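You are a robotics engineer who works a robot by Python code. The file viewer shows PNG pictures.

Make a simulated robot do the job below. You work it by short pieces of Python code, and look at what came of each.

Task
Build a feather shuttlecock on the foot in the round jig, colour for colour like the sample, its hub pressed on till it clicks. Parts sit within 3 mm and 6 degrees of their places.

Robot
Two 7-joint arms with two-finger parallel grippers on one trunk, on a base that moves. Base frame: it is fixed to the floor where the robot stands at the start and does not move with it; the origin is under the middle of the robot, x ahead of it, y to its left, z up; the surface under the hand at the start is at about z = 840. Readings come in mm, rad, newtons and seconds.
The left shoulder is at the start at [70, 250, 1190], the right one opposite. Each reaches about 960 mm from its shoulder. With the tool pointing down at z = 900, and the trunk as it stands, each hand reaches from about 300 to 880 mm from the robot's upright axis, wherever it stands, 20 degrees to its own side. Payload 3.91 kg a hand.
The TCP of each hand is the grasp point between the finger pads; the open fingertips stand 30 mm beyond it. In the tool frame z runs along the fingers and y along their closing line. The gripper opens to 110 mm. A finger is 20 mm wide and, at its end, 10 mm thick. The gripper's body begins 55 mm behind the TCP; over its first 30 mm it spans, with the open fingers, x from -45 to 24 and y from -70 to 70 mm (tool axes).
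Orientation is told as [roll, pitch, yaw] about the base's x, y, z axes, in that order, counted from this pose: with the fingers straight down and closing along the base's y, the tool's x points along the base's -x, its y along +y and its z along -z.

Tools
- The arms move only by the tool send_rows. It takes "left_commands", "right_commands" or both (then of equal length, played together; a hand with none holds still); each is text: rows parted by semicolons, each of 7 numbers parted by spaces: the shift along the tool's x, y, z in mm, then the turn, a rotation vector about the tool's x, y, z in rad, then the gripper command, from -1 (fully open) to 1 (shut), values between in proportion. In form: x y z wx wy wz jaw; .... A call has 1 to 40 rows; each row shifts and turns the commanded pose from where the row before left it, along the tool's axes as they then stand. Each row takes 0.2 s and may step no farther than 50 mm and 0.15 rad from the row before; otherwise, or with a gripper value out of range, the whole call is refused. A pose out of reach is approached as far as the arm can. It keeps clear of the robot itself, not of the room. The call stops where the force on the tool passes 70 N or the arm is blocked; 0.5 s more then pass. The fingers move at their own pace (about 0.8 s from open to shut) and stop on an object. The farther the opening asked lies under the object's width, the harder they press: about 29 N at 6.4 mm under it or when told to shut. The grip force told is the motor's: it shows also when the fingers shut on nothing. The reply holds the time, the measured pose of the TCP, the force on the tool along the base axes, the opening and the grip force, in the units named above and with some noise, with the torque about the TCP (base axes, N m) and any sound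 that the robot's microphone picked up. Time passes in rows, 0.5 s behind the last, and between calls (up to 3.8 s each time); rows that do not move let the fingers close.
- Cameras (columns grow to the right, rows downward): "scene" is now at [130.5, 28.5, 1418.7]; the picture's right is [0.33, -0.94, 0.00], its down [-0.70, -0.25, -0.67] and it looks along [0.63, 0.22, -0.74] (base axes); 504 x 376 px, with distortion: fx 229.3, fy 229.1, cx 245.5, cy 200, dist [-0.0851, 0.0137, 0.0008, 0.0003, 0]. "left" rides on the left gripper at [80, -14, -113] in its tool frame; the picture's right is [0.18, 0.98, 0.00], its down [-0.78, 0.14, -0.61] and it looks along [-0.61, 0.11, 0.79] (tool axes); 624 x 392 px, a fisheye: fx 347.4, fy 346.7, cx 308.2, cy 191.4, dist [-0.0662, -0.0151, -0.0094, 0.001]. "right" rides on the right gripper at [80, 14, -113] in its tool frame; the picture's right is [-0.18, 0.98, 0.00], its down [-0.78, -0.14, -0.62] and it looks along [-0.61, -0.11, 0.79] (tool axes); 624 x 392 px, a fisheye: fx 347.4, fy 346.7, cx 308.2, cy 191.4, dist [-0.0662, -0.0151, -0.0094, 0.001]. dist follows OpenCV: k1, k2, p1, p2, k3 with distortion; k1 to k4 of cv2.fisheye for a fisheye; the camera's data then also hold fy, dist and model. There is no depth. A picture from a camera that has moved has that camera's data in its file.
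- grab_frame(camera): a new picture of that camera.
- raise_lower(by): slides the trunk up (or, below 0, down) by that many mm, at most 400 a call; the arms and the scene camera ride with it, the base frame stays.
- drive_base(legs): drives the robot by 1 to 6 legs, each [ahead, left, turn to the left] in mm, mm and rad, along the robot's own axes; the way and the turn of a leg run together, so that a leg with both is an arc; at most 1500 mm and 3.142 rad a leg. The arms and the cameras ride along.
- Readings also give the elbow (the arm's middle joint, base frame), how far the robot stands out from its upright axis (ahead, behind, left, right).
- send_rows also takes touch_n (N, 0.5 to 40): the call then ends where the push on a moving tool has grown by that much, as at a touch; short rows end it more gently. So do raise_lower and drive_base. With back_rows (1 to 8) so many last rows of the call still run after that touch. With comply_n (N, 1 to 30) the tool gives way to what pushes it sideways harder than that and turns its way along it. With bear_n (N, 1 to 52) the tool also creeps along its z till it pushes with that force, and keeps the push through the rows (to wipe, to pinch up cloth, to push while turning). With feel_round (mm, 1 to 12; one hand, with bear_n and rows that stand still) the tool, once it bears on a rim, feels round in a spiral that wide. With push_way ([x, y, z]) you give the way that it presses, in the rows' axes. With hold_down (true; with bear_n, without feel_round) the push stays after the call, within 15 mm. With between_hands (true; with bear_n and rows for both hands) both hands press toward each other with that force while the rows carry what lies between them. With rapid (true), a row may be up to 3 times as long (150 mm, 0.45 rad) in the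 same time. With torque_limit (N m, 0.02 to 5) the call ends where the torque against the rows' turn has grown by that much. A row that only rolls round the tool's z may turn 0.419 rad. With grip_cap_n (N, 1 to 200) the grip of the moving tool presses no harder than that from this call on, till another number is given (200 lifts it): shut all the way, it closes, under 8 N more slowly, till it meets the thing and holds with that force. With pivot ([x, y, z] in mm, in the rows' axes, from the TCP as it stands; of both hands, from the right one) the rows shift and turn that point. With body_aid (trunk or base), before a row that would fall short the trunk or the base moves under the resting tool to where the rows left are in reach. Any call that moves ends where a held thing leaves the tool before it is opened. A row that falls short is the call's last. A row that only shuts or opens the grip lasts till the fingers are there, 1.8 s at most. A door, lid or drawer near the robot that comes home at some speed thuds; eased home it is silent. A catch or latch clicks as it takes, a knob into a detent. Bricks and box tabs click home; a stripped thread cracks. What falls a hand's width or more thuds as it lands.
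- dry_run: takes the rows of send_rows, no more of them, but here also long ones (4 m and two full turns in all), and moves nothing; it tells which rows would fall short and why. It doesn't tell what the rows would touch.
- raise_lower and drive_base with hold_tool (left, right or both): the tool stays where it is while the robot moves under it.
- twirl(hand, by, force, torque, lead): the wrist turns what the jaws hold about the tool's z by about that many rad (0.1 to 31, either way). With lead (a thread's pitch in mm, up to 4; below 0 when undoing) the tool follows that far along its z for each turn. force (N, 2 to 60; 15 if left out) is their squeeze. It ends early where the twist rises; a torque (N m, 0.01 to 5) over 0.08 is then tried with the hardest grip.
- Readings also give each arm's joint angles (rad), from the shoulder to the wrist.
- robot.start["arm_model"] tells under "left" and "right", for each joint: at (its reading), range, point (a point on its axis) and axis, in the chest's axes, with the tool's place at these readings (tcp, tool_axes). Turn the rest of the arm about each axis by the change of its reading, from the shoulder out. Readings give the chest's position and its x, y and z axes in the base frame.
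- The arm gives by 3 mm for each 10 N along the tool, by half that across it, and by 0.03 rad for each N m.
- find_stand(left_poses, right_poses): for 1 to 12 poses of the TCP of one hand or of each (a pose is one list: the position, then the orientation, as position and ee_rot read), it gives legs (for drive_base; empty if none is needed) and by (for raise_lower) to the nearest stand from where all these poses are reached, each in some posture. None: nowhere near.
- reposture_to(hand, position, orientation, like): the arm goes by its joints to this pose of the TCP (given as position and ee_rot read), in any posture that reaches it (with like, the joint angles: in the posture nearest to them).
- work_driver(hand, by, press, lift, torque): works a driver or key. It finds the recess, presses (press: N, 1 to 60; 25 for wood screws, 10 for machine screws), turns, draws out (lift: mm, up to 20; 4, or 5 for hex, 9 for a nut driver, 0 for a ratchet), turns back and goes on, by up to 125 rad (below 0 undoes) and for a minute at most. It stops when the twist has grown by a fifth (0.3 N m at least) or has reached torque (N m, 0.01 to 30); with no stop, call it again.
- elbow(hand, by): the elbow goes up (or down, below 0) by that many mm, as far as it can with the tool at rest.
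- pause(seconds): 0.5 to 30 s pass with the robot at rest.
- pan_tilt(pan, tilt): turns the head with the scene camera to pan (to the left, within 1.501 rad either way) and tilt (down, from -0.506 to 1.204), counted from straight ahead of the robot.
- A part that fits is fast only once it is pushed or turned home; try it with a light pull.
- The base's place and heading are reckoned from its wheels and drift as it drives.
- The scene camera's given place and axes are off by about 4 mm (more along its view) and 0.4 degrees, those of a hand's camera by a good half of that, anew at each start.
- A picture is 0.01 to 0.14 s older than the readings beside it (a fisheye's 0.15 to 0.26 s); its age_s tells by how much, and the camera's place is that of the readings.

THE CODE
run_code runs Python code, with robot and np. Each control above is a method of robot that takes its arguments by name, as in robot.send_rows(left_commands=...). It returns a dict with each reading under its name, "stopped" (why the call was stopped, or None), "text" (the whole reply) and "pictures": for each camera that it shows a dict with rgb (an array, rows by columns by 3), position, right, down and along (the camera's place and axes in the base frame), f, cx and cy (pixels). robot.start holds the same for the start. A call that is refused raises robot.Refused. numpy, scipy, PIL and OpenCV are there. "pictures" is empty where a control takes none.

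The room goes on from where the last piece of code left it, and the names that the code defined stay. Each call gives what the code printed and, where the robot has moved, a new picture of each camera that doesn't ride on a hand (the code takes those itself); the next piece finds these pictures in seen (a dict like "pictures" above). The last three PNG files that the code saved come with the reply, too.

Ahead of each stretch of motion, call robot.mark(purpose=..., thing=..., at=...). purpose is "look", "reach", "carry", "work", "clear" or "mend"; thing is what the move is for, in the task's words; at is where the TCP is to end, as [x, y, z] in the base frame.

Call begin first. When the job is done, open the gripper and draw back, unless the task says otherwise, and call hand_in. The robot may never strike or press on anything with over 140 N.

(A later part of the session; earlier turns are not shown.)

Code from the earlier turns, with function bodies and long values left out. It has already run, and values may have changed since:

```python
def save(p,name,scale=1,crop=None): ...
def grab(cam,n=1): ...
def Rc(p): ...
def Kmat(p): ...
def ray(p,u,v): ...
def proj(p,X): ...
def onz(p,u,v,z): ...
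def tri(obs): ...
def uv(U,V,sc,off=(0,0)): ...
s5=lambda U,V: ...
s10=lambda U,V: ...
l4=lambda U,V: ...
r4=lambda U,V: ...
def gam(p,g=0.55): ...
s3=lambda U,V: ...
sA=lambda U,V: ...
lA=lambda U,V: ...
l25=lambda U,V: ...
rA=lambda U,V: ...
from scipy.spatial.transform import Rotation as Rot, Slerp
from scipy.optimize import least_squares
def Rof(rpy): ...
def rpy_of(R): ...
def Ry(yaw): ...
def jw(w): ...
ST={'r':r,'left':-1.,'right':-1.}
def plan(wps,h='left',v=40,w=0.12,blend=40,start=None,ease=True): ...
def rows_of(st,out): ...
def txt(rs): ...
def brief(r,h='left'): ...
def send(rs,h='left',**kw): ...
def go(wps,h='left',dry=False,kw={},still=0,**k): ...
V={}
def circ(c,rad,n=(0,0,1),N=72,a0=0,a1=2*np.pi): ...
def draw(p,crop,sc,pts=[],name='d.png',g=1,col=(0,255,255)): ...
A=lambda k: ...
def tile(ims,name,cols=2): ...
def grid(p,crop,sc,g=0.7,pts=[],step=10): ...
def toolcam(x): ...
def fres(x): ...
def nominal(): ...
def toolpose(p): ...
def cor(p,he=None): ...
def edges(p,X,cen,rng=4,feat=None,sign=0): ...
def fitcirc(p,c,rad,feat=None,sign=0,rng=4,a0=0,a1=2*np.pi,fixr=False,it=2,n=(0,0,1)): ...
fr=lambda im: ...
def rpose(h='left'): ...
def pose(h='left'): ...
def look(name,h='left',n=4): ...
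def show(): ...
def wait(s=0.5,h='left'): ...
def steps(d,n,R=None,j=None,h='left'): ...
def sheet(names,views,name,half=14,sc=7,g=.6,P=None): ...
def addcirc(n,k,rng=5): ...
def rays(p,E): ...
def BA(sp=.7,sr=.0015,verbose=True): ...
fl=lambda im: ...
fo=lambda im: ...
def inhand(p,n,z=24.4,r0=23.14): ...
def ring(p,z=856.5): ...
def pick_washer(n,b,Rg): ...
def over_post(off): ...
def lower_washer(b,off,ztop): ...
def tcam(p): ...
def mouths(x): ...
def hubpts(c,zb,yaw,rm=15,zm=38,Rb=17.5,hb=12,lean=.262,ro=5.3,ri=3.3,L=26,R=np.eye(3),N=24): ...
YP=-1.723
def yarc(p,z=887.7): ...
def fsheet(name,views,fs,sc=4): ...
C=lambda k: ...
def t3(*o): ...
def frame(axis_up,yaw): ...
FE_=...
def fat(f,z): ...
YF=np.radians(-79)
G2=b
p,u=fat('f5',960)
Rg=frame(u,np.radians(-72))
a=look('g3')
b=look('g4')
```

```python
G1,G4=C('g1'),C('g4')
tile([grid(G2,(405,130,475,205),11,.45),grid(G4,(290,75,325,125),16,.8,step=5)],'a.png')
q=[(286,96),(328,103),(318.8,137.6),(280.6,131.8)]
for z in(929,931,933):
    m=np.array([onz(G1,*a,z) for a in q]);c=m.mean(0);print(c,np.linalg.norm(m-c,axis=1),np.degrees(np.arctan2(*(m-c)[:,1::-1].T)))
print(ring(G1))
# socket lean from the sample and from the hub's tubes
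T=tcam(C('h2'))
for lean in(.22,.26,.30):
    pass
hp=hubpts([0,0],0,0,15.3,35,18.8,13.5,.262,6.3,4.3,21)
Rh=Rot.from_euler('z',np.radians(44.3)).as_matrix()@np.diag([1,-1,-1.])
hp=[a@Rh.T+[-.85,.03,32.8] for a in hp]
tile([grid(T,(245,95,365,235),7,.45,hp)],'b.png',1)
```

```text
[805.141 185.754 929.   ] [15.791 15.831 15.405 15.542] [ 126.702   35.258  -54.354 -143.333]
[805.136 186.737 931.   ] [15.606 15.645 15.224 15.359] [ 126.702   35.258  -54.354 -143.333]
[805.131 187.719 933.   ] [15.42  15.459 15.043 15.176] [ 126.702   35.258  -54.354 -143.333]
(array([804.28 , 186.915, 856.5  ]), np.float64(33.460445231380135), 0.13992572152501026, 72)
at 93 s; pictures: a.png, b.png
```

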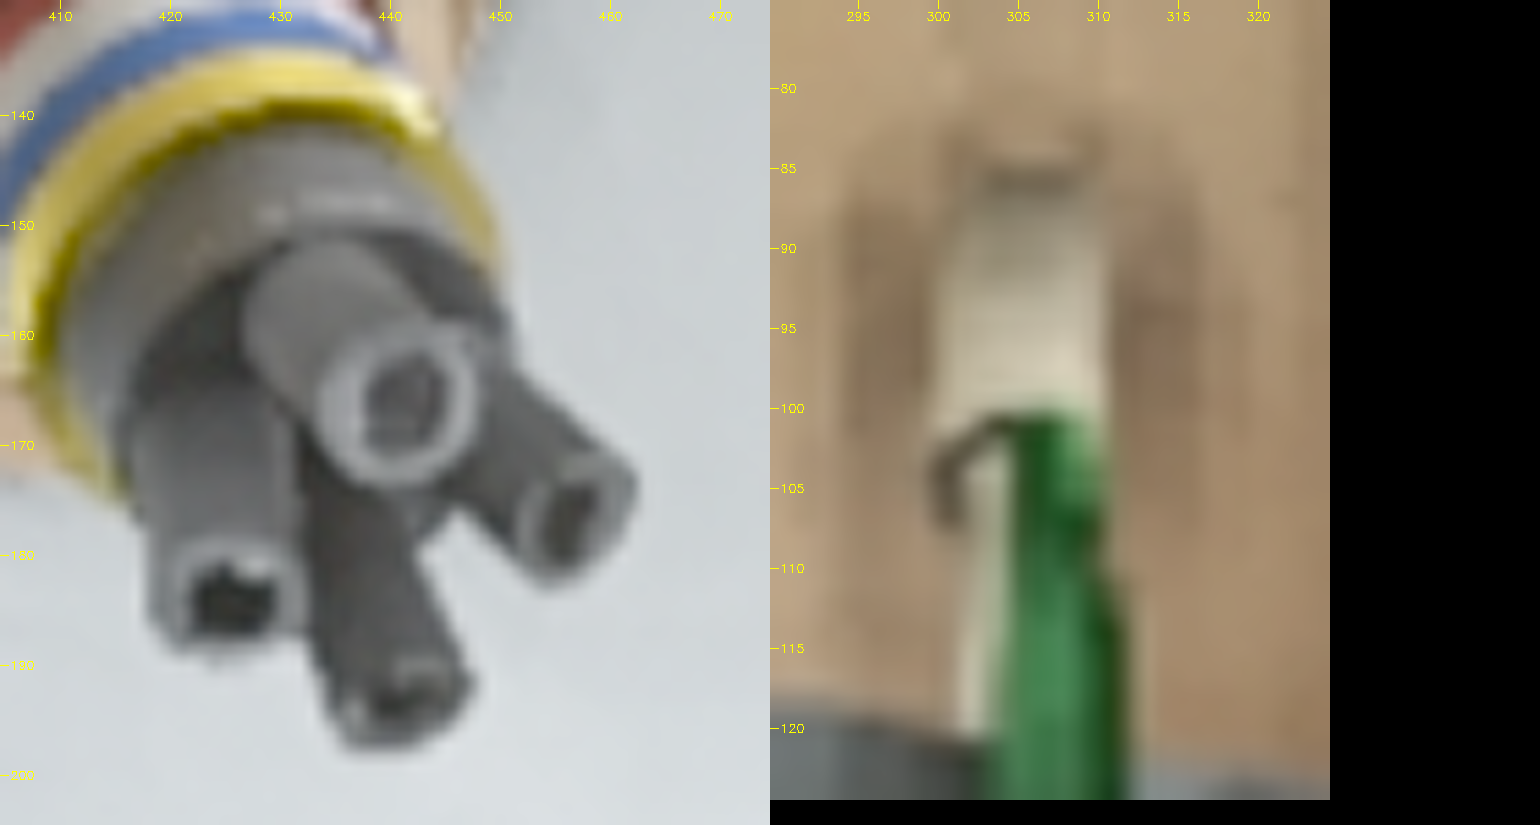

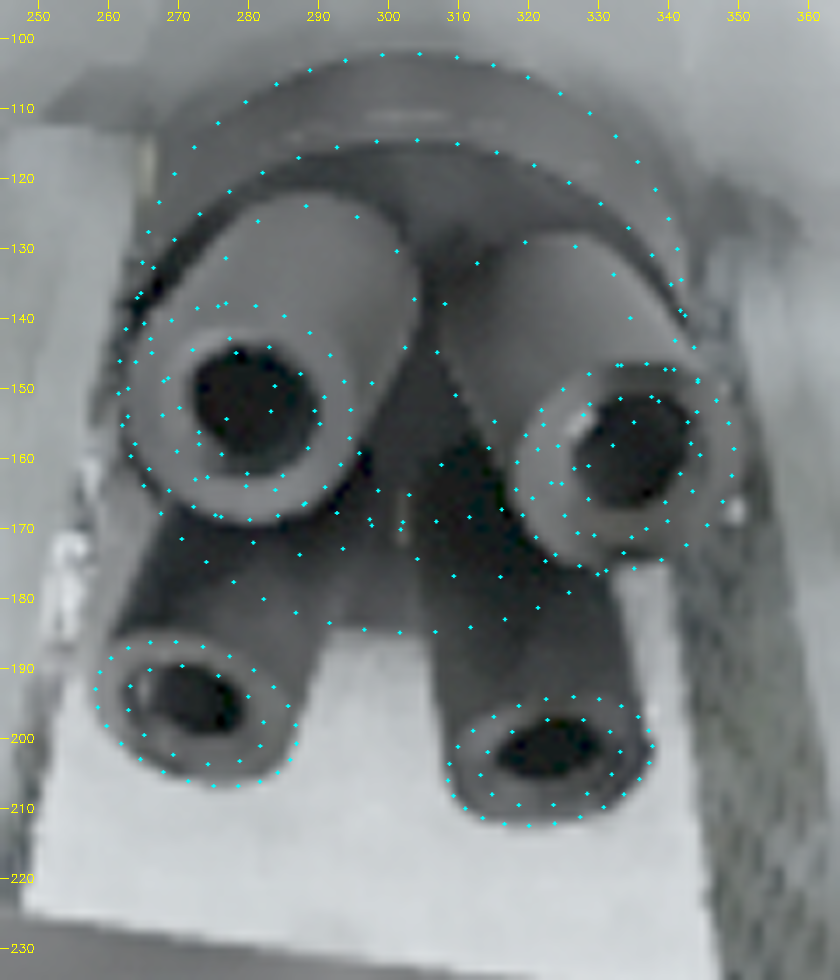

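```python
HUB=dict(c=np.array([805.2,187.2,931.3]),yaw=np.radians(36.1));LEAN=np.radians(15)
def socket(i,H=None):
    H=H or HUB;a=H['yaw']+i*np.pi/2;e=np.array([np.cos(a),np.sin(a),0]);return H['c']+15.3*e,e*np.sin(LEAN)+[0,0,np.cos(LEAN)]
T4=tcam(G4)
for z in(66,68,70): print('quill top',onz(T4,305,105.2,z),'hole',onz(T4,305.3,89.3,z+21))
print('expected',[G4['R'].T@(fat('f5',z)[0]-G4['tcp']) for z in(996,889,868)])
m,ax=socket(0);Rs=frame(ax,HUB['yaw']-np.pi/2)
t,R=pose();up=-R[:,2]
wp=[(t+up*50,R,None),([715,225,1045],frame([.05,.03,1],-1.15),None),([815,222,1080],Rs,None),(m+ax*137,Rs,None)]
go(wp+[(m+ax*88,Rs,None)],dry=True)
```

```text
quill top [ 1.807  0.113 66.   ] hole [ 3.513 -0.222 87.   ]
quill top [ 0.934  0.249 68.   ] hole [ 2.748 -0.104 89.   ]
quill top [ 0.062  0.385 70.   ] hole [ 1.983  0.014 91.   ]
expected [array([  1.274,  -0.628, -39.234]), array([ 1.041, -1.171, 67.813]), array([ 0.996, -1.278, 88.822])]
10 every row is in reach
at 93 s; pictures: scene
```

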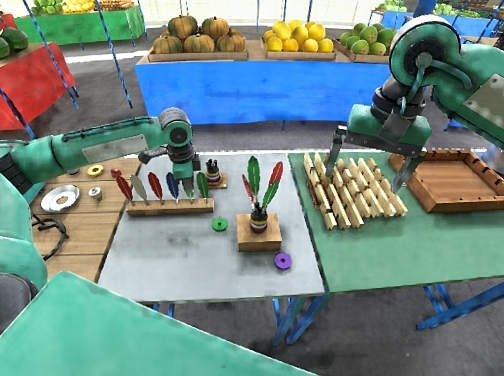

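```python
robot.mark(purpose='carry',thing='green feather',at=(m+ax*88).tolist())
def carry(wp,lift=30):
    t,R=pose();up=-R[:,2];j=ST['left']
    rs=[[0,0,-d,0,0,0,j] for d in(5,10,15)]
    st,out=plan(wp,start=(t+up*30,R),v=32,blend=22)
    rs+=rows_of(st,out)+[[0,0,0,0,0,0,j]]*2
    r=send(rs);show();return r
wp[0]=(t+up*65,R,None)
r=carry(wp)
b=look('g5');T=tcam(b)
def hubworld(H=None):
    H=H or HUB;return hubpts(H['c'][:2],H['c'][2]-35,H['yaw'],15.3,35,18.8,13.5,LEAN,6.3,4.3,21)
def mouthpts(H=None): return [circ(*(lambda m,a:(m,6.3,a))(*socket(i,H)),N=20) for i in range(4)]
tile([grid(b,(255,25,375,135),7,.5),grid(b,(255,25,375,135),7,.5,mouthpts())],'a.png');save(b,'b.png',2)
```

```text
t 96.2 pos [848.4, 217.4, 1065.0] rot [-0.266, -0.001, -0.945] F [-0.2, 0.8, 0.6] M [0.01, -0.02, 0.0] w 1.6 gf 29.4 
  elbow [548.6, 394.6, 1186.2] q [1.559, 0.691, -1.337, 0.976, 1.679, -1.864, -0.414] stopped None
  >> left joints allow a turn about the tool's z of: [2.443, -3.316]
settled [ 848.253  216.758 1066.275] [-0.265  0.    -0.944]
at 96 s; pictures: scene, a.png, b.png
```

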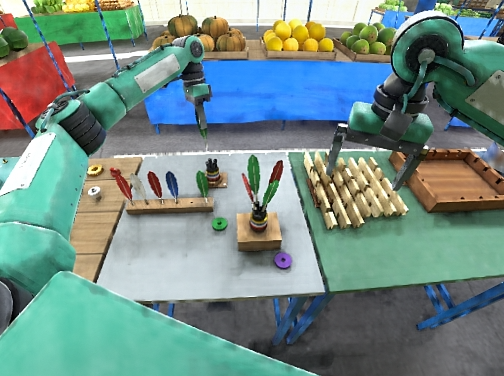

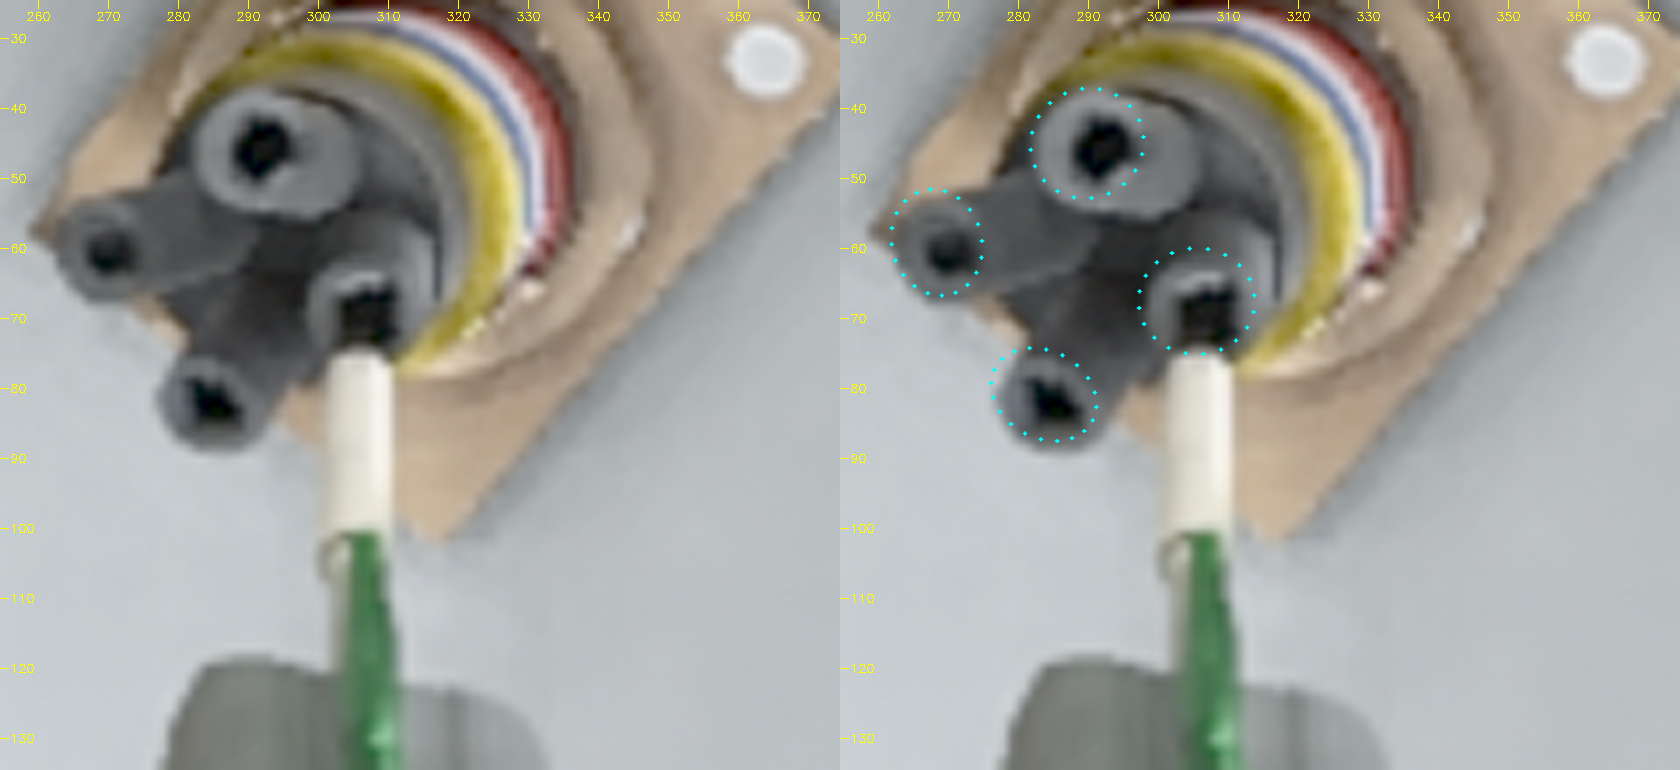

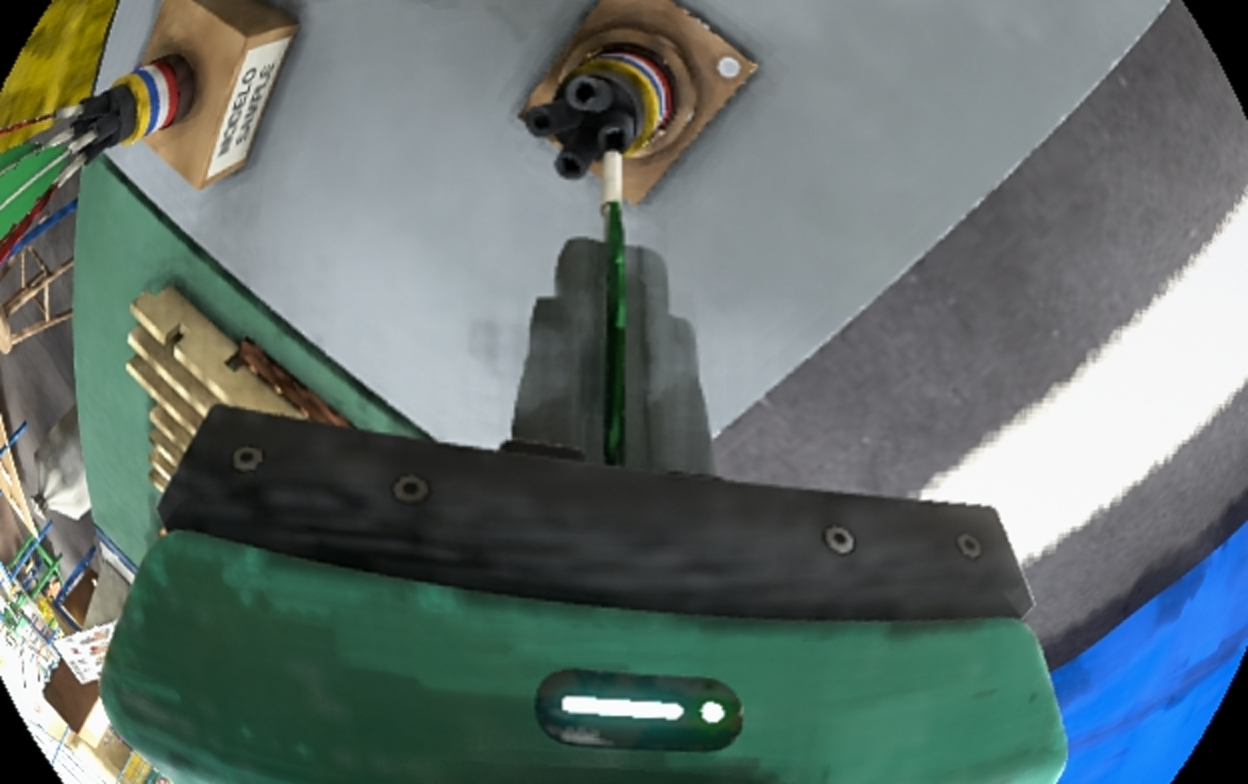

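```python
def fithub(p,obs):
    def f(x):
        H=dict(c=np.r_[x[:2],HUB['c'][2]],yaw=x[2]);return np.r_[np.concatenate([proj(p,socket(i,H)[0])[0]-o for i,o in obs.items()]),(x[2]-HUB['yaw'])/.05]
    s=least_squares(f,[*HUB['c'][:2],HUB['yaw']]);print('hub',s.x[:2],np.degrees(s.x[2]),'res',np.abs(s.fun).max());return dict(c=np.r_[s.x[:2],HUB['c'][2]],yaw=s.x[2])
print([proj(b,socket(i)[0])[0] for i in range(4)])
H=fithub(b,{0:(306.2,68.6),1:(290.8,45.6),2:(269.2,59.8),3:(284.6,81.8)})
mm,ax=socket(0,H);print('mouth in tool',b['R'].T@(mm-b['tcp']),'axis',b['R'].T@ax)
for z in(106,108,110,112,114): print(z,onz(T,305.8,74.6,z))
print(onz(T,305.2,100.4,67.8),onz(T,301.2,80,105),onz(T,310.5,80,105))
S=grab('scene',6);Rr=grab('right',6)
q0=b['tcp']+b['R']@[1,0,68];q1=b['tcp']+b['R']@[1,0,110]
u,v=proj(Rr,q1)[0].astype(int);u2,v2=proj(S,q1)[0].astype(int);print(u,v)
tile([grid(S,(u2-30,v2-40,u2+30,v2+30),10,.7,[[q0,q1,mm]]),grid(Rr,(564,120,624,190),10,.7,[[q0,q1,mm]])],'a.png')
```

```text
[array([305.453,  67.57 ]), array([289.751,  44.952]), array([268.236,  59.142]), array([283.572,  80.92 ])]
hub [806.179 187.316] 35.930920761442714 res 0.20482071196278184
mouth in tool [  0.819   0.602 139.704] axis [ 0.    -0.003 -1.   ]
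106 [  6.951  -0.689 106.   ]
108 [  6.283  -0.585 108.   ]
110 [  5.615  -0.481 110.   ]
112 [  4.947  -0.377 112.   ]
114 [  4.28   -0.273 114.   ]
[ 4.036 -0.189 67.8  ] [  2.881  -3.052 105.   ] [  3.989   3.028 105.   ]
595 169
at 96 s; pictures: a.png
```

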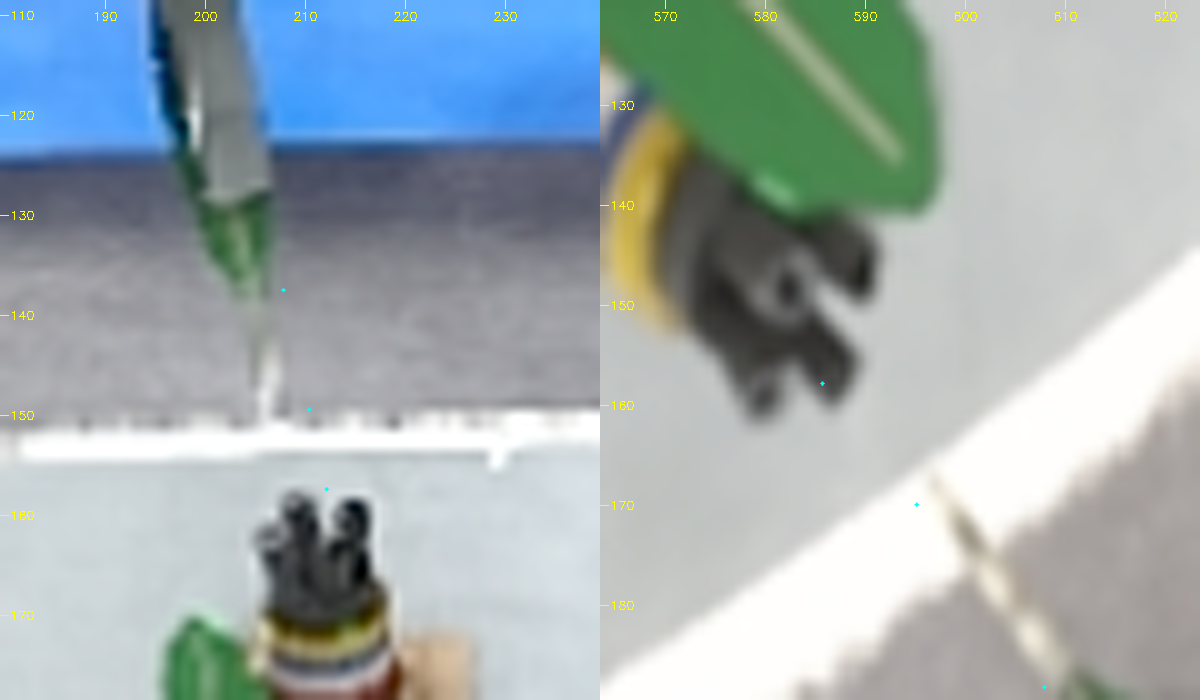

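```python
j=1
r=send([[-.2,.3,8,0,0,0,j],[-.2,.3,9,0,0,0,j],[0,0,4.5,0,0,0,j],[0,0,0,0,0,0,j],[0,0,0,0,0,0,j]]);show()
b=look('g6');T=tcam(b)
tile([grid(b,(255,40,330,110),11,.5),grid(b,(255,40,330,110),11,.5,mouthpts(H))],'a.png')
print([proj(b,socket(i,H)[0])[0] for i in range(4)])
```

```text
t 97.3 pos [843.7, 211.7, 1041.3] rot [-0.266, 0.0, -0.945] F [-0.6, 0.2, 0.0] M [-0.01, 0.01, 0.0] w 1.6 gf 28.8 
  elbow [548.6, 400.5, 1175.2] q [1.522, 0.702, -1.332, 1.012, 1.672, -1.833, -0.396] stopped None
  >> left joints allow a turn about the tool's z of: [2.443, -3.316]
settled [ 844.823  213.172 1043.456] [-0.265  0.    -0.945]
[array([304.548,  76.795]), array([287.444,  51.982]), array([264.116,  67.29 ]), array([280.795,  91.046])]
at 97 s; pictures: scene, a.png
```

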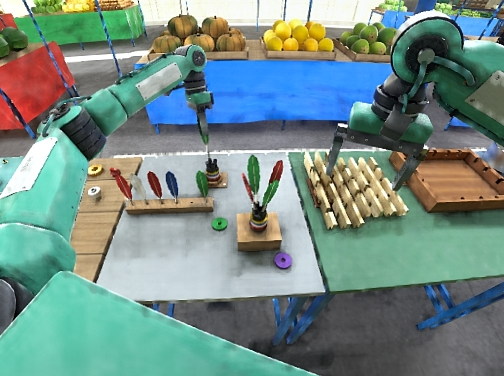

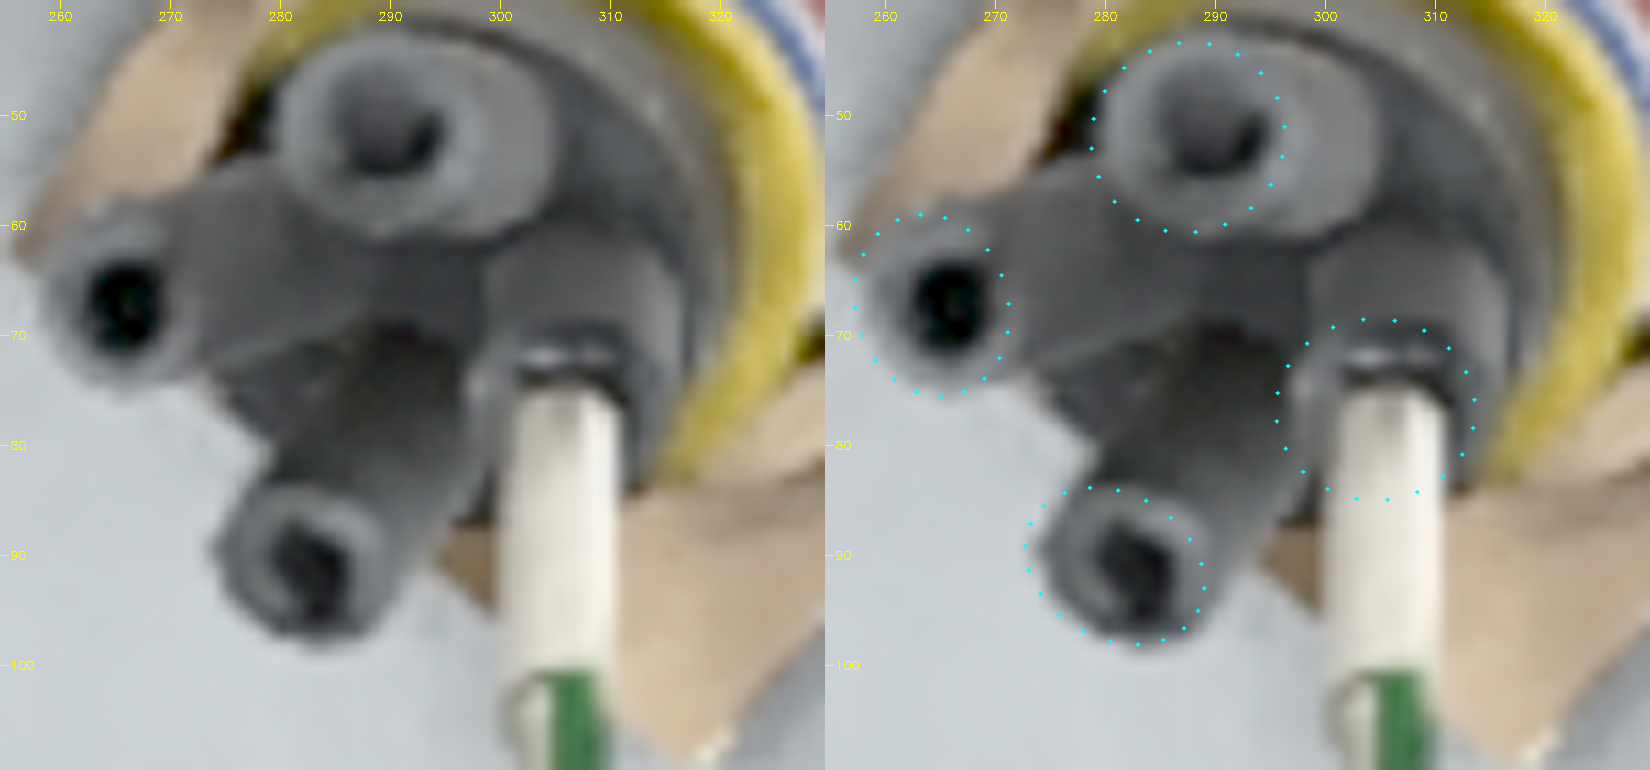

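```python
def depth(i,H,end):
    t,R=pose();m,ax=socket(i,H);e=t+R@end;return float((m-e)@ax)
END=np.array([1.2,0,114])
print(depth(0,H,END))
r=send([[.3,-.1,1.5,0,0,0,1]]+[[0,0,2,0,0,0,1]]*3+[[0,0,3,0,0,0,1]]*8,touch_n=8);show();print('depth',depth(0,H,END))
b=look('g7')
tile([grid(b,(255,40,340,130),9,.5,mouthpts(H))],'a.png',1)
```

```text
-2.4013606693610265
t 100.4 pos [837.0, 208.6, 1018.3] rot [-0.26, -0.002, -0.945] F [-0.1, 0.0, 0.2] M [0.02, -0.04, -0.01] w 1.6 gf 28.9 
  elbow [545.1, 407.4, 1162.8] q [1.478, 0.719, -1.325, 1.065, 1.662, -1.794, -0.374] stopped stopped in row 12 (left hand): the force on the tool changed by as much as was asked; the commanded pose now lies on the row's line, as far along as the tool got
  >> left joints allow a turn about the tool's z of: [2.618, -3.316]
  >> stopped in row 12 (left hand): the force on the tool changed by as much as was asked; the commanded pose now lies on the row's line, as far along as the tool got
settled [ 836.066  209.748 1019.631] [-0.261 -0.003 -0.942]
depth 22.970954007150592
at 100 s; pictures: scene, a.png
```

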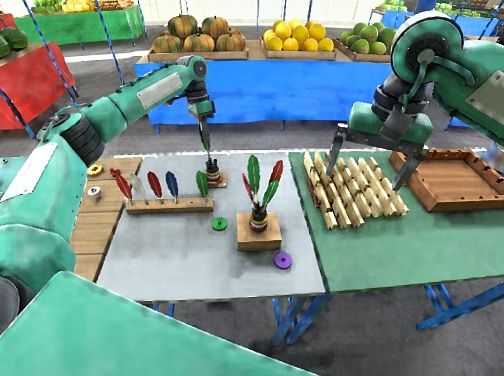

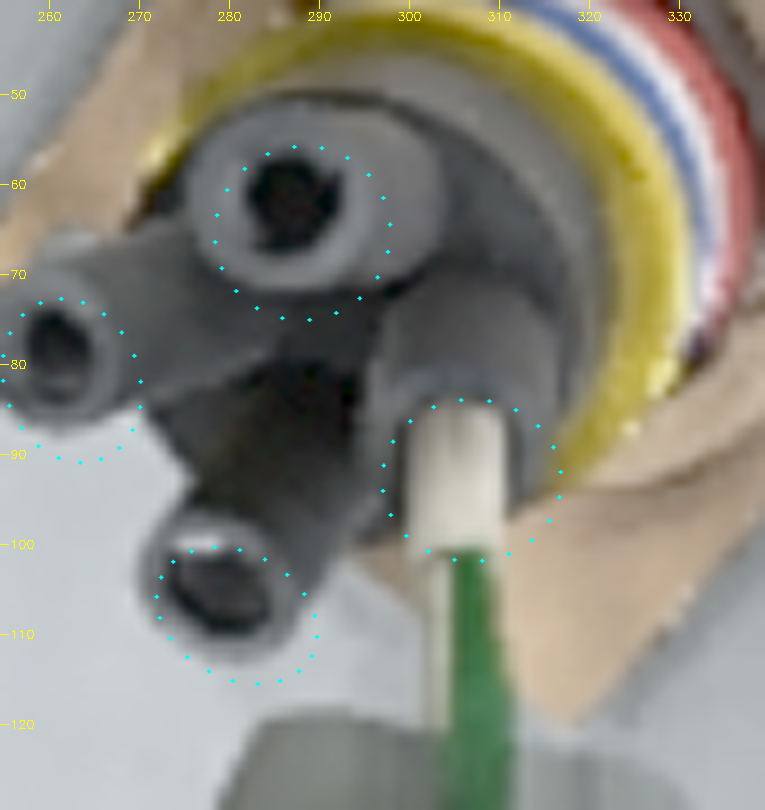

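```python
robot.mark(purpose='work',thing='green feather',at=pose()[0].tolist())
r=send([[0,0,0,0,0,0,1]]*3,bear_n=15);show();print('depth',depth(0,H,END))
b=look('g8')
tile([grid(b,(255,40,340,130),9,.5,mouthpts(H)),grid(C('g5'),(0,20,100,105),9,.5)],'a.png',2)
```

```text
t 101.2 pos [836.7, 208.7, 1019.1] rot [-0.261, 0.003, -0.946] F [3.0, 4.0, 13.4] M [0.19, 0.02, -0.05] w 1.6 gf 29.2 
  elbow [542.7, 404.9, 1164.5] q [1.477, 0.716, -1.323, 1.056, 1.66, -1.796, -0.377] stopped None
  >> left joints allow a turn about the tool's z of: [2.618, -3.316]
settled [ 835.79   208.981 1020.329] [-0.262  0.    -0.944]
depth 22.468241693585455
at 101 s; pictures: scene, a.png
```

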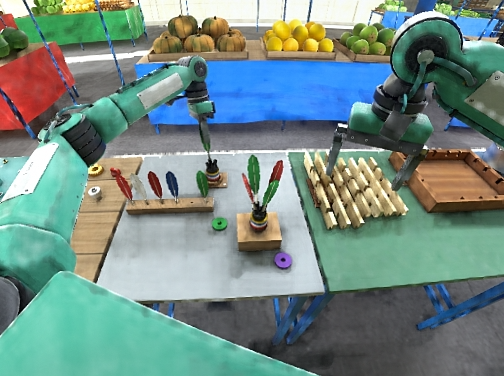

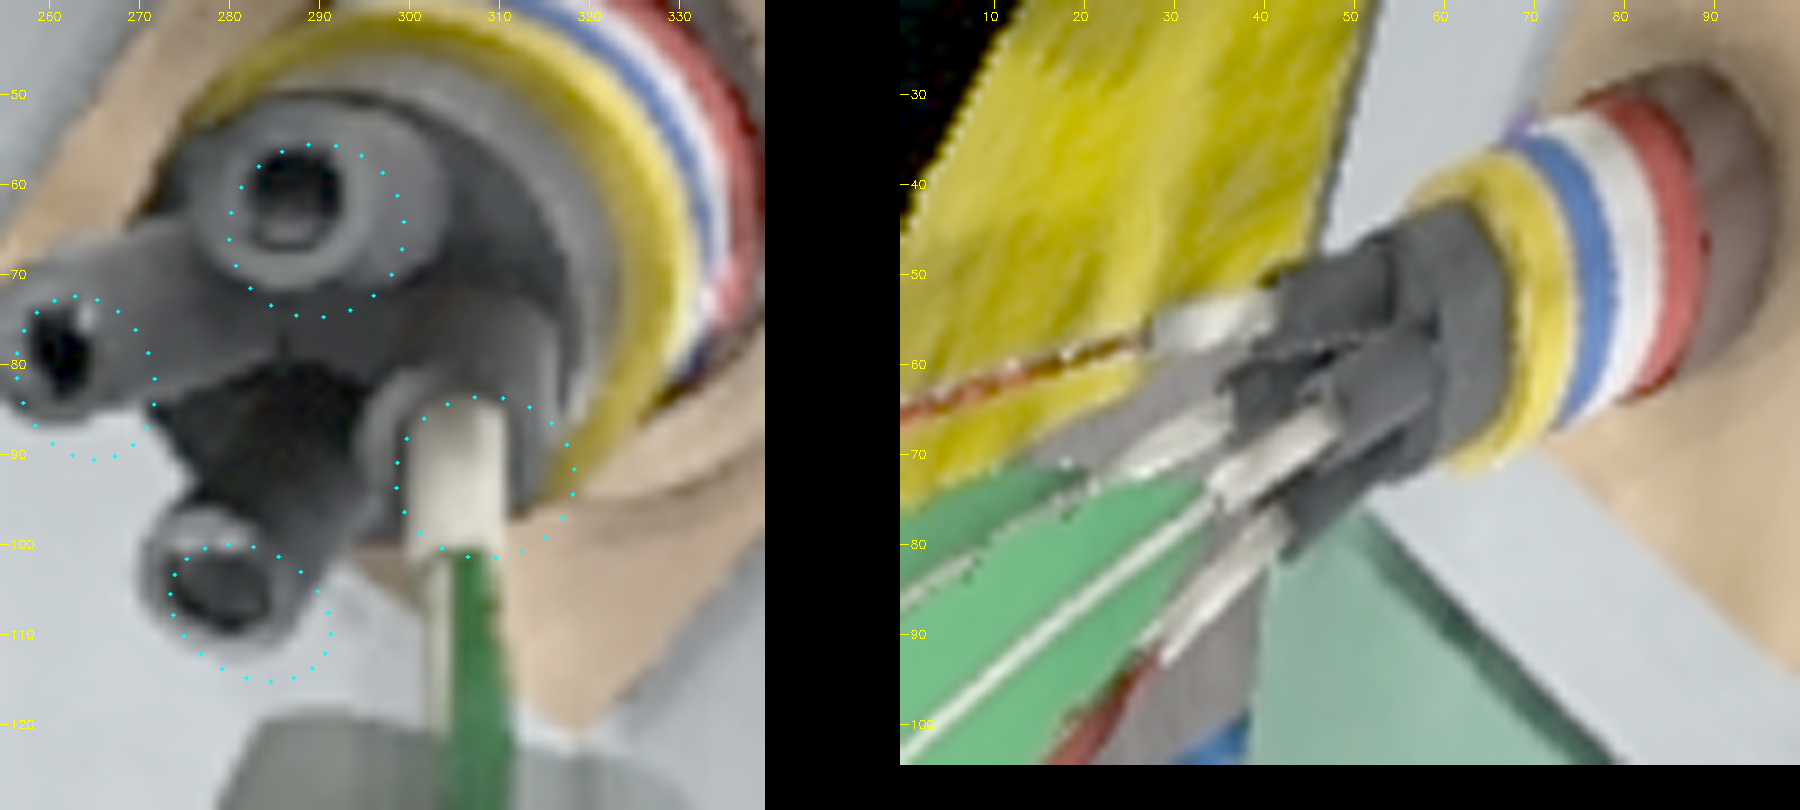

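```python
G5,B1,E1=C('g5'),C('b1'),C('e1')
SO=[(G5,1,(41,53.7),(28,56.7)),(G5,0,(46.7,67),(34.8,73.5)),(G5,3,(42,78),(28.5,92)),(G5,2,(36,65),(23,72.5)),
    (B1,1,(29.5,100.8),(15,107.5)),(B1,0,(40,117),(31.5,132)),(E1,1,(42.5,12),(30,15.5)),(E1,0,(37,35.5),(23,51))]
def f(x):
    Hs=dict(c=x[:3],yaw=x[3]);r=[]
    for p,i,a,b_ in SO:
        m,ax=socket(i,Hs);o={id(G5):x[5:7],id(B1):x[7:9],id(E1):x[9:11]}[id(p)]
        r+=[proj(p,m)[0]+o-a,proj(p,m+ax*x[4])[0]+o-b_]
    return np.r_[np.ravel(r),x[5:]/1.]
s=least_squares(f,[586,8,972,.64,23,0,0,0,0,0,0],loss='soft_l1');print(s.x,np.degrees(s.x[3]),s.fun.round(1))
T=tcam(b)
print([onz(T,304.2,88.6,z) for z in(89,91,93)],[onz(T,305,83.8,z) for z in(89,91,93)])
```

```text
[587.693   3.853 976.06    0.653  23.439  -0.364   0.29    0.69   -0.76
  -0.633  -0.133] 37.405560600385655 [-0.1  0.2 -0.6 -0.1  0.1 -1.   0.4  0.5  0.1 -0.4  1.1 -1.6  0.3  0.7
 -1.1  0.7 -0.1  0.3  0.5 -0.4 -0.2  0.9 -1.1 -0.   0.6 -0.3  0.8  0.1
 -0.2  0.1 -0.4  0.2 -0.4  0.3  0.7 -0.8 -0.6 -0.1]
[array([ 3.099, -0.863, 89.   ]), array([ 2.338, -0.753, 91.   ]), array([ 1.577, -0.642, 93.   ])] [array([ 6.42 , -0.953, 89.   ]), array([ 5.691, -0.844, 91.   ]), array([ 4.963, -0.734, 93.   ])]
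at 101 s; pictures: none, as the robot has not moved
```

```python
r=send([[0,0,-2.5,0,0,0,1]]*3+[[0,0,0,0,0,0,1]]*2);show();print('depth',depth(0,H,END))
a=look('g9')
tile([grid(b,(235,10,385,130),6,.6),grid(a,(235,10,385,130),6,.6)],'a.png',2)
```

```text
t 102.4 pos [837.2, 208.8, 1018.8] rot [-0.266, 0.004, -0.945] F [0.8, 0.4, 2.1] M [0.04, -0.06, -0.04] w 1.6 gf 28.3 
  elbow [543.6, 404.5, 1162.1] q [1.477, 0.714, -1.319, 1.056, 1.66, -1.801, -0.375] stopped None
  >> left joints allow a turn about the tool's z of: [2.618, -3.316]
settled [ 836.567  206.796 1020.822] [-0.265  0.002 -0.943]
depth 22.15836370838542
at 102 s; pictures: scene, a.png
```

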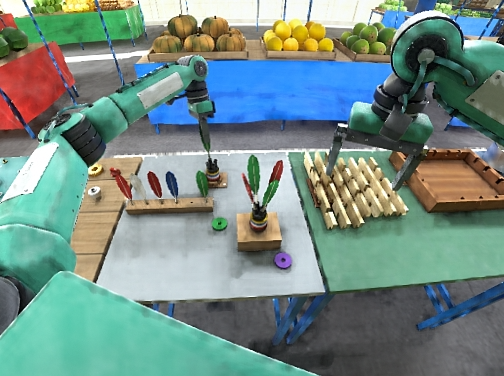

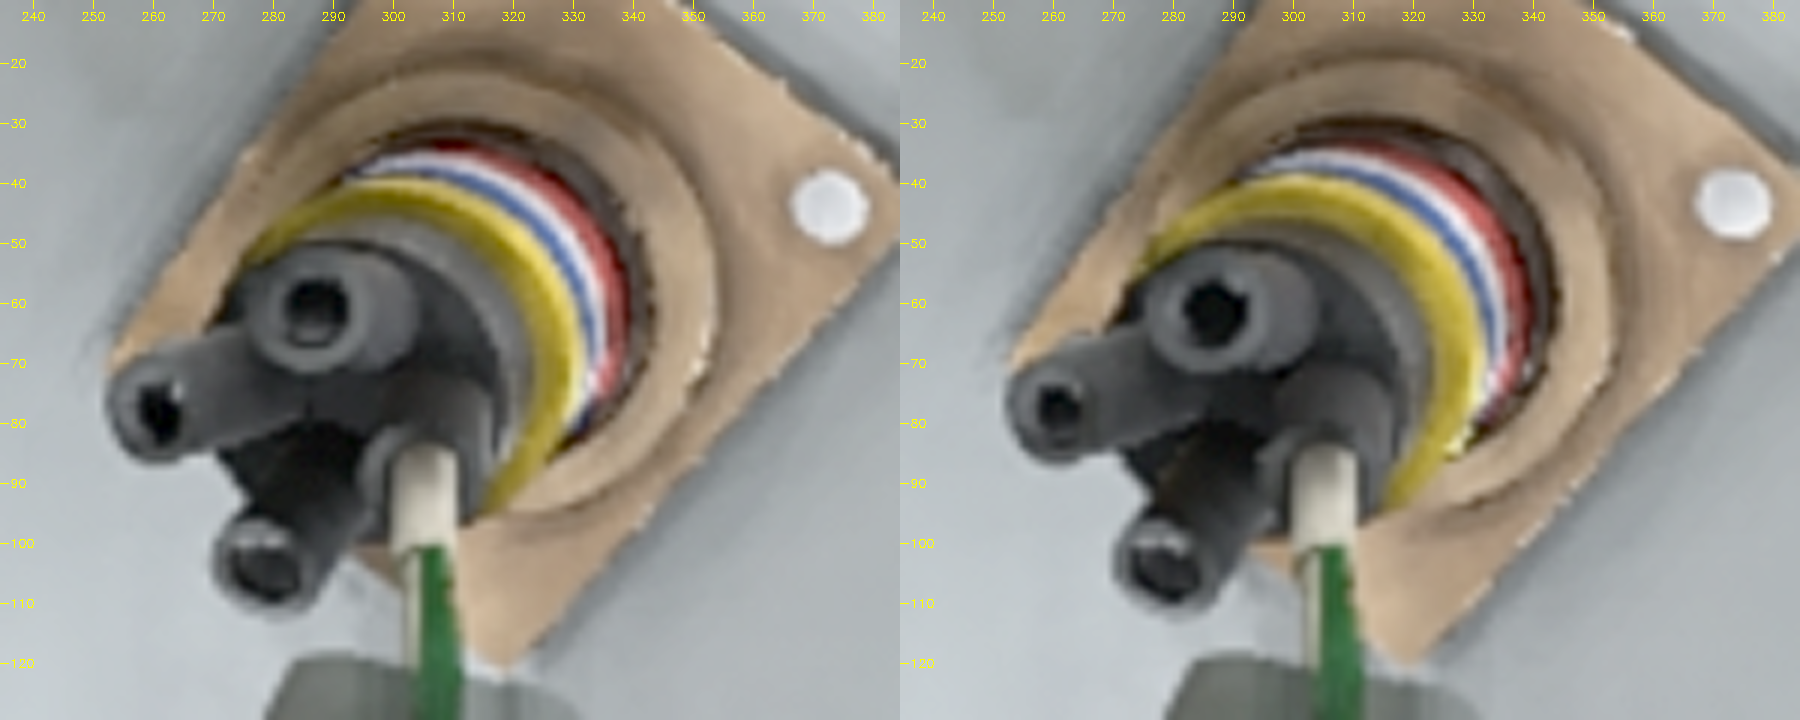

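```python
r=send([[0,0,-2.2,0,0,0,1]]*2+[[0,0,0,0,0,0,1]]*2);show();print('depth',depth(0,H,END))
a=look('g10')
tile([grid(b,(235,10,385,130),6,.6),grid(a,(235,10,385,130),6,.6)],'a.png',2)
```

```text
t 103.5 pos [837.4, 209.0, 1022.7] rot [-0.269, 0.001, -0.945] F [-0.3, 0.4, -0.1] M [0.03, 0.0, 0.0] w 1.6 gf 29.1 
  elbow [544.8, 403.1, 1164.2] q [1.482, 0.712, -1.316, 1.049, 1.662, -1.81, -0.377] stopped None
  >> left joints allow a turn about the tool's z of: [2.618, -3.316]
settled [ 837.137  209.285 1023.832] [-0.269  0.003 -0.944]
depth 18.75004385105502
at 104 s; pictures: scene, a.png
```

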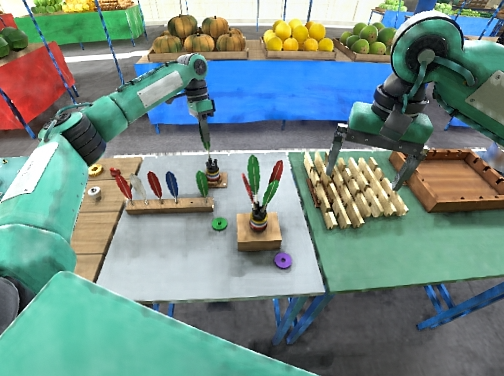

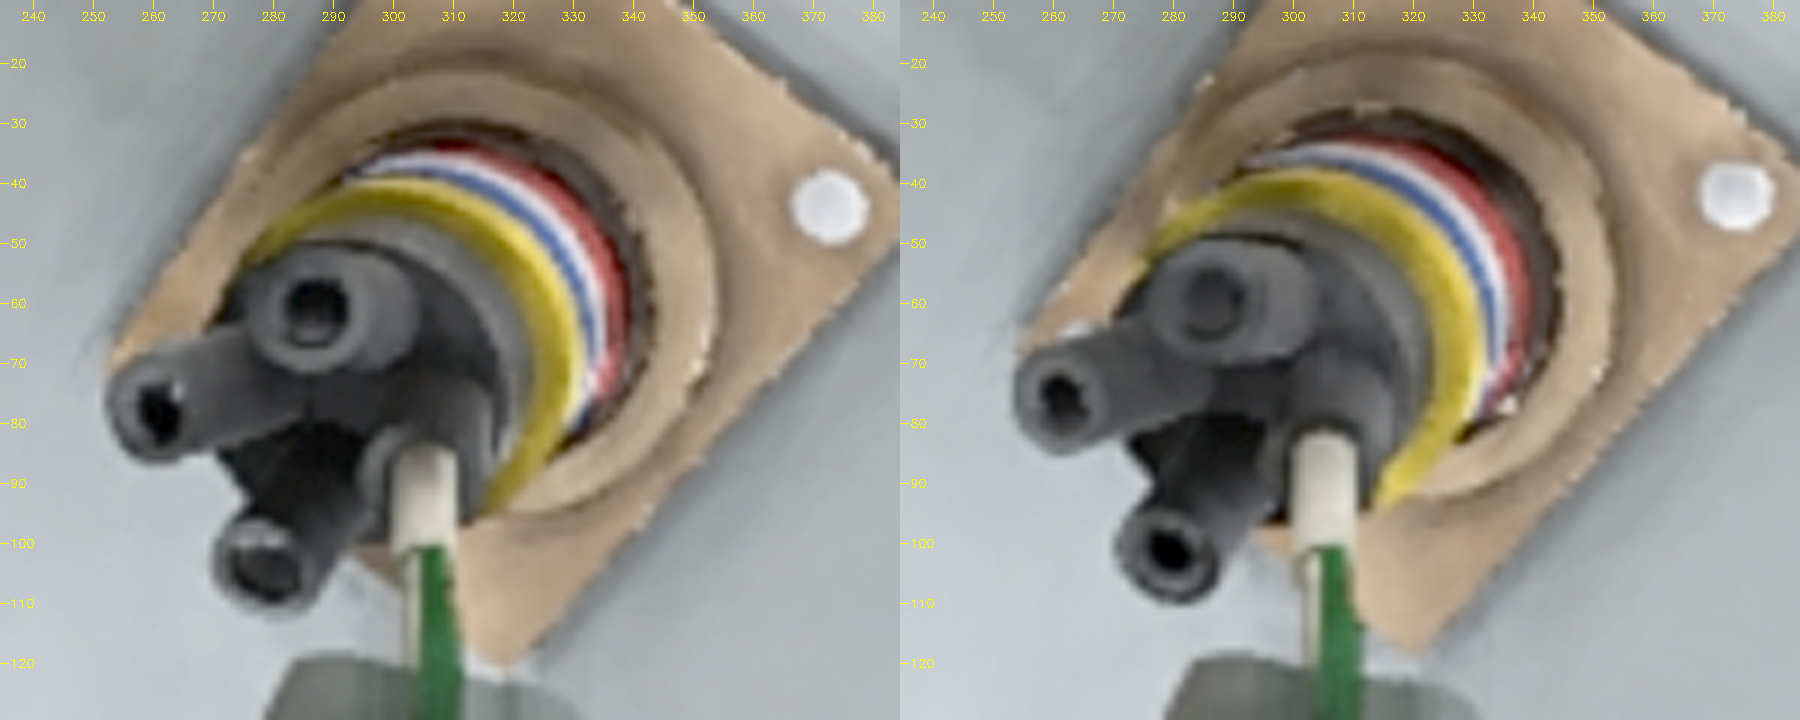

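```python
r=send([[0,0,2.2,0,0,0,1]]*9,touch_n=22);show();print('depth',depth(0,H,END))
a=look('g11')
tile([grid(b,(235,10,385,130),6,.6),grid(a,(235,10,385,130),6,.6)],'a.png',2)
```

```text
t 105.9 pos [837.6, 207.0, 1019.6] rot [-0.259, 0.002, -0.945] F [0.7, 1.7, 4.1] M [0.09, -0.05, 0.01] w 1.6 gf 28.8 
  elbow [544.0, 401.7, 1161.0] q [1.471, 0.712, -1.311, 1.058, 1.649, -1.803, -0.374] stopped stopped in row 9 (left hand): the force on the tool changed by as much as was asked; the commanded pose now lies on the row's line, as far along as the tool got
  >> left joints allow a turn about the tool's z of: [2.618, -3.316]
  >> stopped in row 9 (left hand): the force on the tool changed by as much as was asked; the commanded pose now lies on the row's line, as far along as the tool got
settled [ 837.166  207.331 1019.615] [-0.258  0.001 -0.943]
depth 23.118709149557866
at 106 s; pictures: scene, a.png
```

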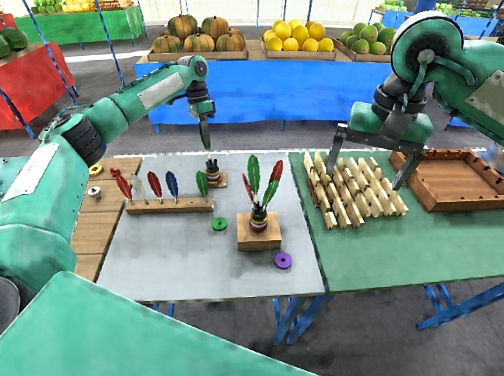

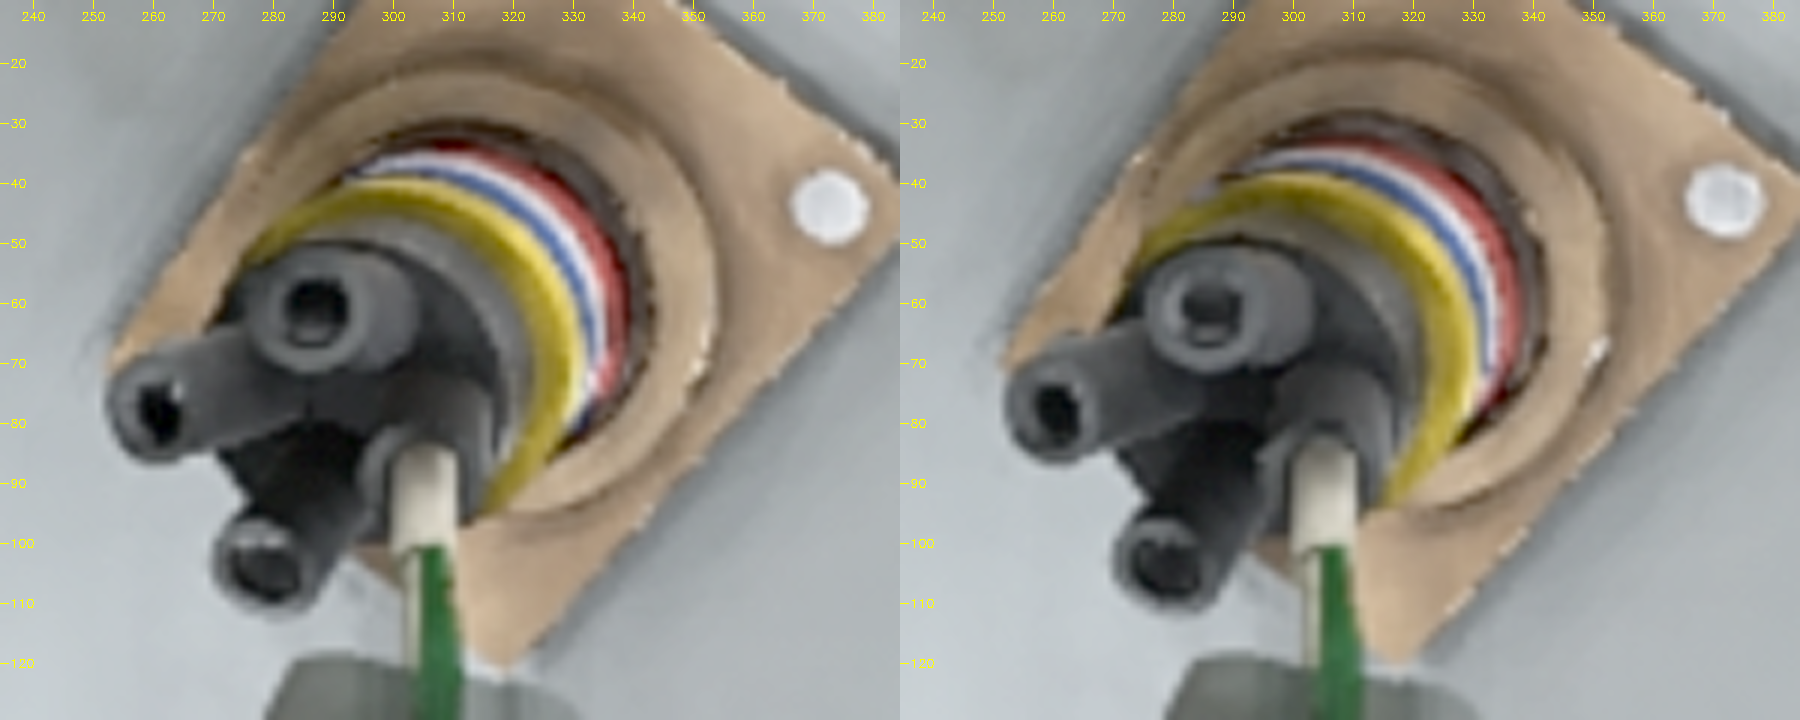

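```python
HUB=H
def release_and_reach(f,thing,prev,via=[]):
    t,R=pose();up=-R[:,2]
    robot.mark(purpose='clear',thing=prev,at=(t+up*90).tolist())
    send([[0,0,-1,0,0,0,jw(18)]])
    p,u=fat(f,1045);Rg=frame(u,YF)
    robot.mark(purpose='reach',thing=thing,at=fat(f,958)[0].tolist())
    go([(t+up*108,R,jw(18))]+via+[(p+[12,0,25],Rg,jw(24)),(p,Rg,None)],still=2,blend=20,v=35);show()
    return Rg
Rg=release_and_reach('f3','red feather','green feather',[([770,265,1112],Ry(-1.15),jw(24))])
b=look('i1')
tile([grid(b,(240,20,380,200),5,.7,[[fat('f3',z)[0] for z in(868,889,996,1002)]])],'a.png',1);save(b,'b.png',2)
```

```text
t 106.6 pos [837.3, 207.1, 1019.4] rot [-0.266, -0.002, -0.947] F [-0.4, 0.4, 0.2] M [0.0, 0.0, 0.0] w 17.7 gf 0.1 
  elbow [544.8, 403.1, 1162.6] q [1.47, 0.716, -1.307, 1.059, 1.653, -1.801, -0.375] stopped None
  >> left joints allow a turn about the tool's z of: [2.618, -3.316]
t 109.4 pos [649.1, 324.0, 1043.9] rot [-0.03, -0.015, -1.378] F [-0.4, -0.8, 0.0] M [0.02, 0.0, 0.01] w 23.6 gf 0.0 
  elbow [378.3, 574.9, 1184.5] q [1.504, 1.321, -1.37, 1.918, 1.632, -1.707, -0.576] stopped None
  >> left joints allow a turn about the tool's z of: [2.269, -3.491]
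settled [ 648.892  324.253 1043.228] [-0.029 -0.015 -1.377]
at 109 s; pictures: scene, a.png, b.png
```

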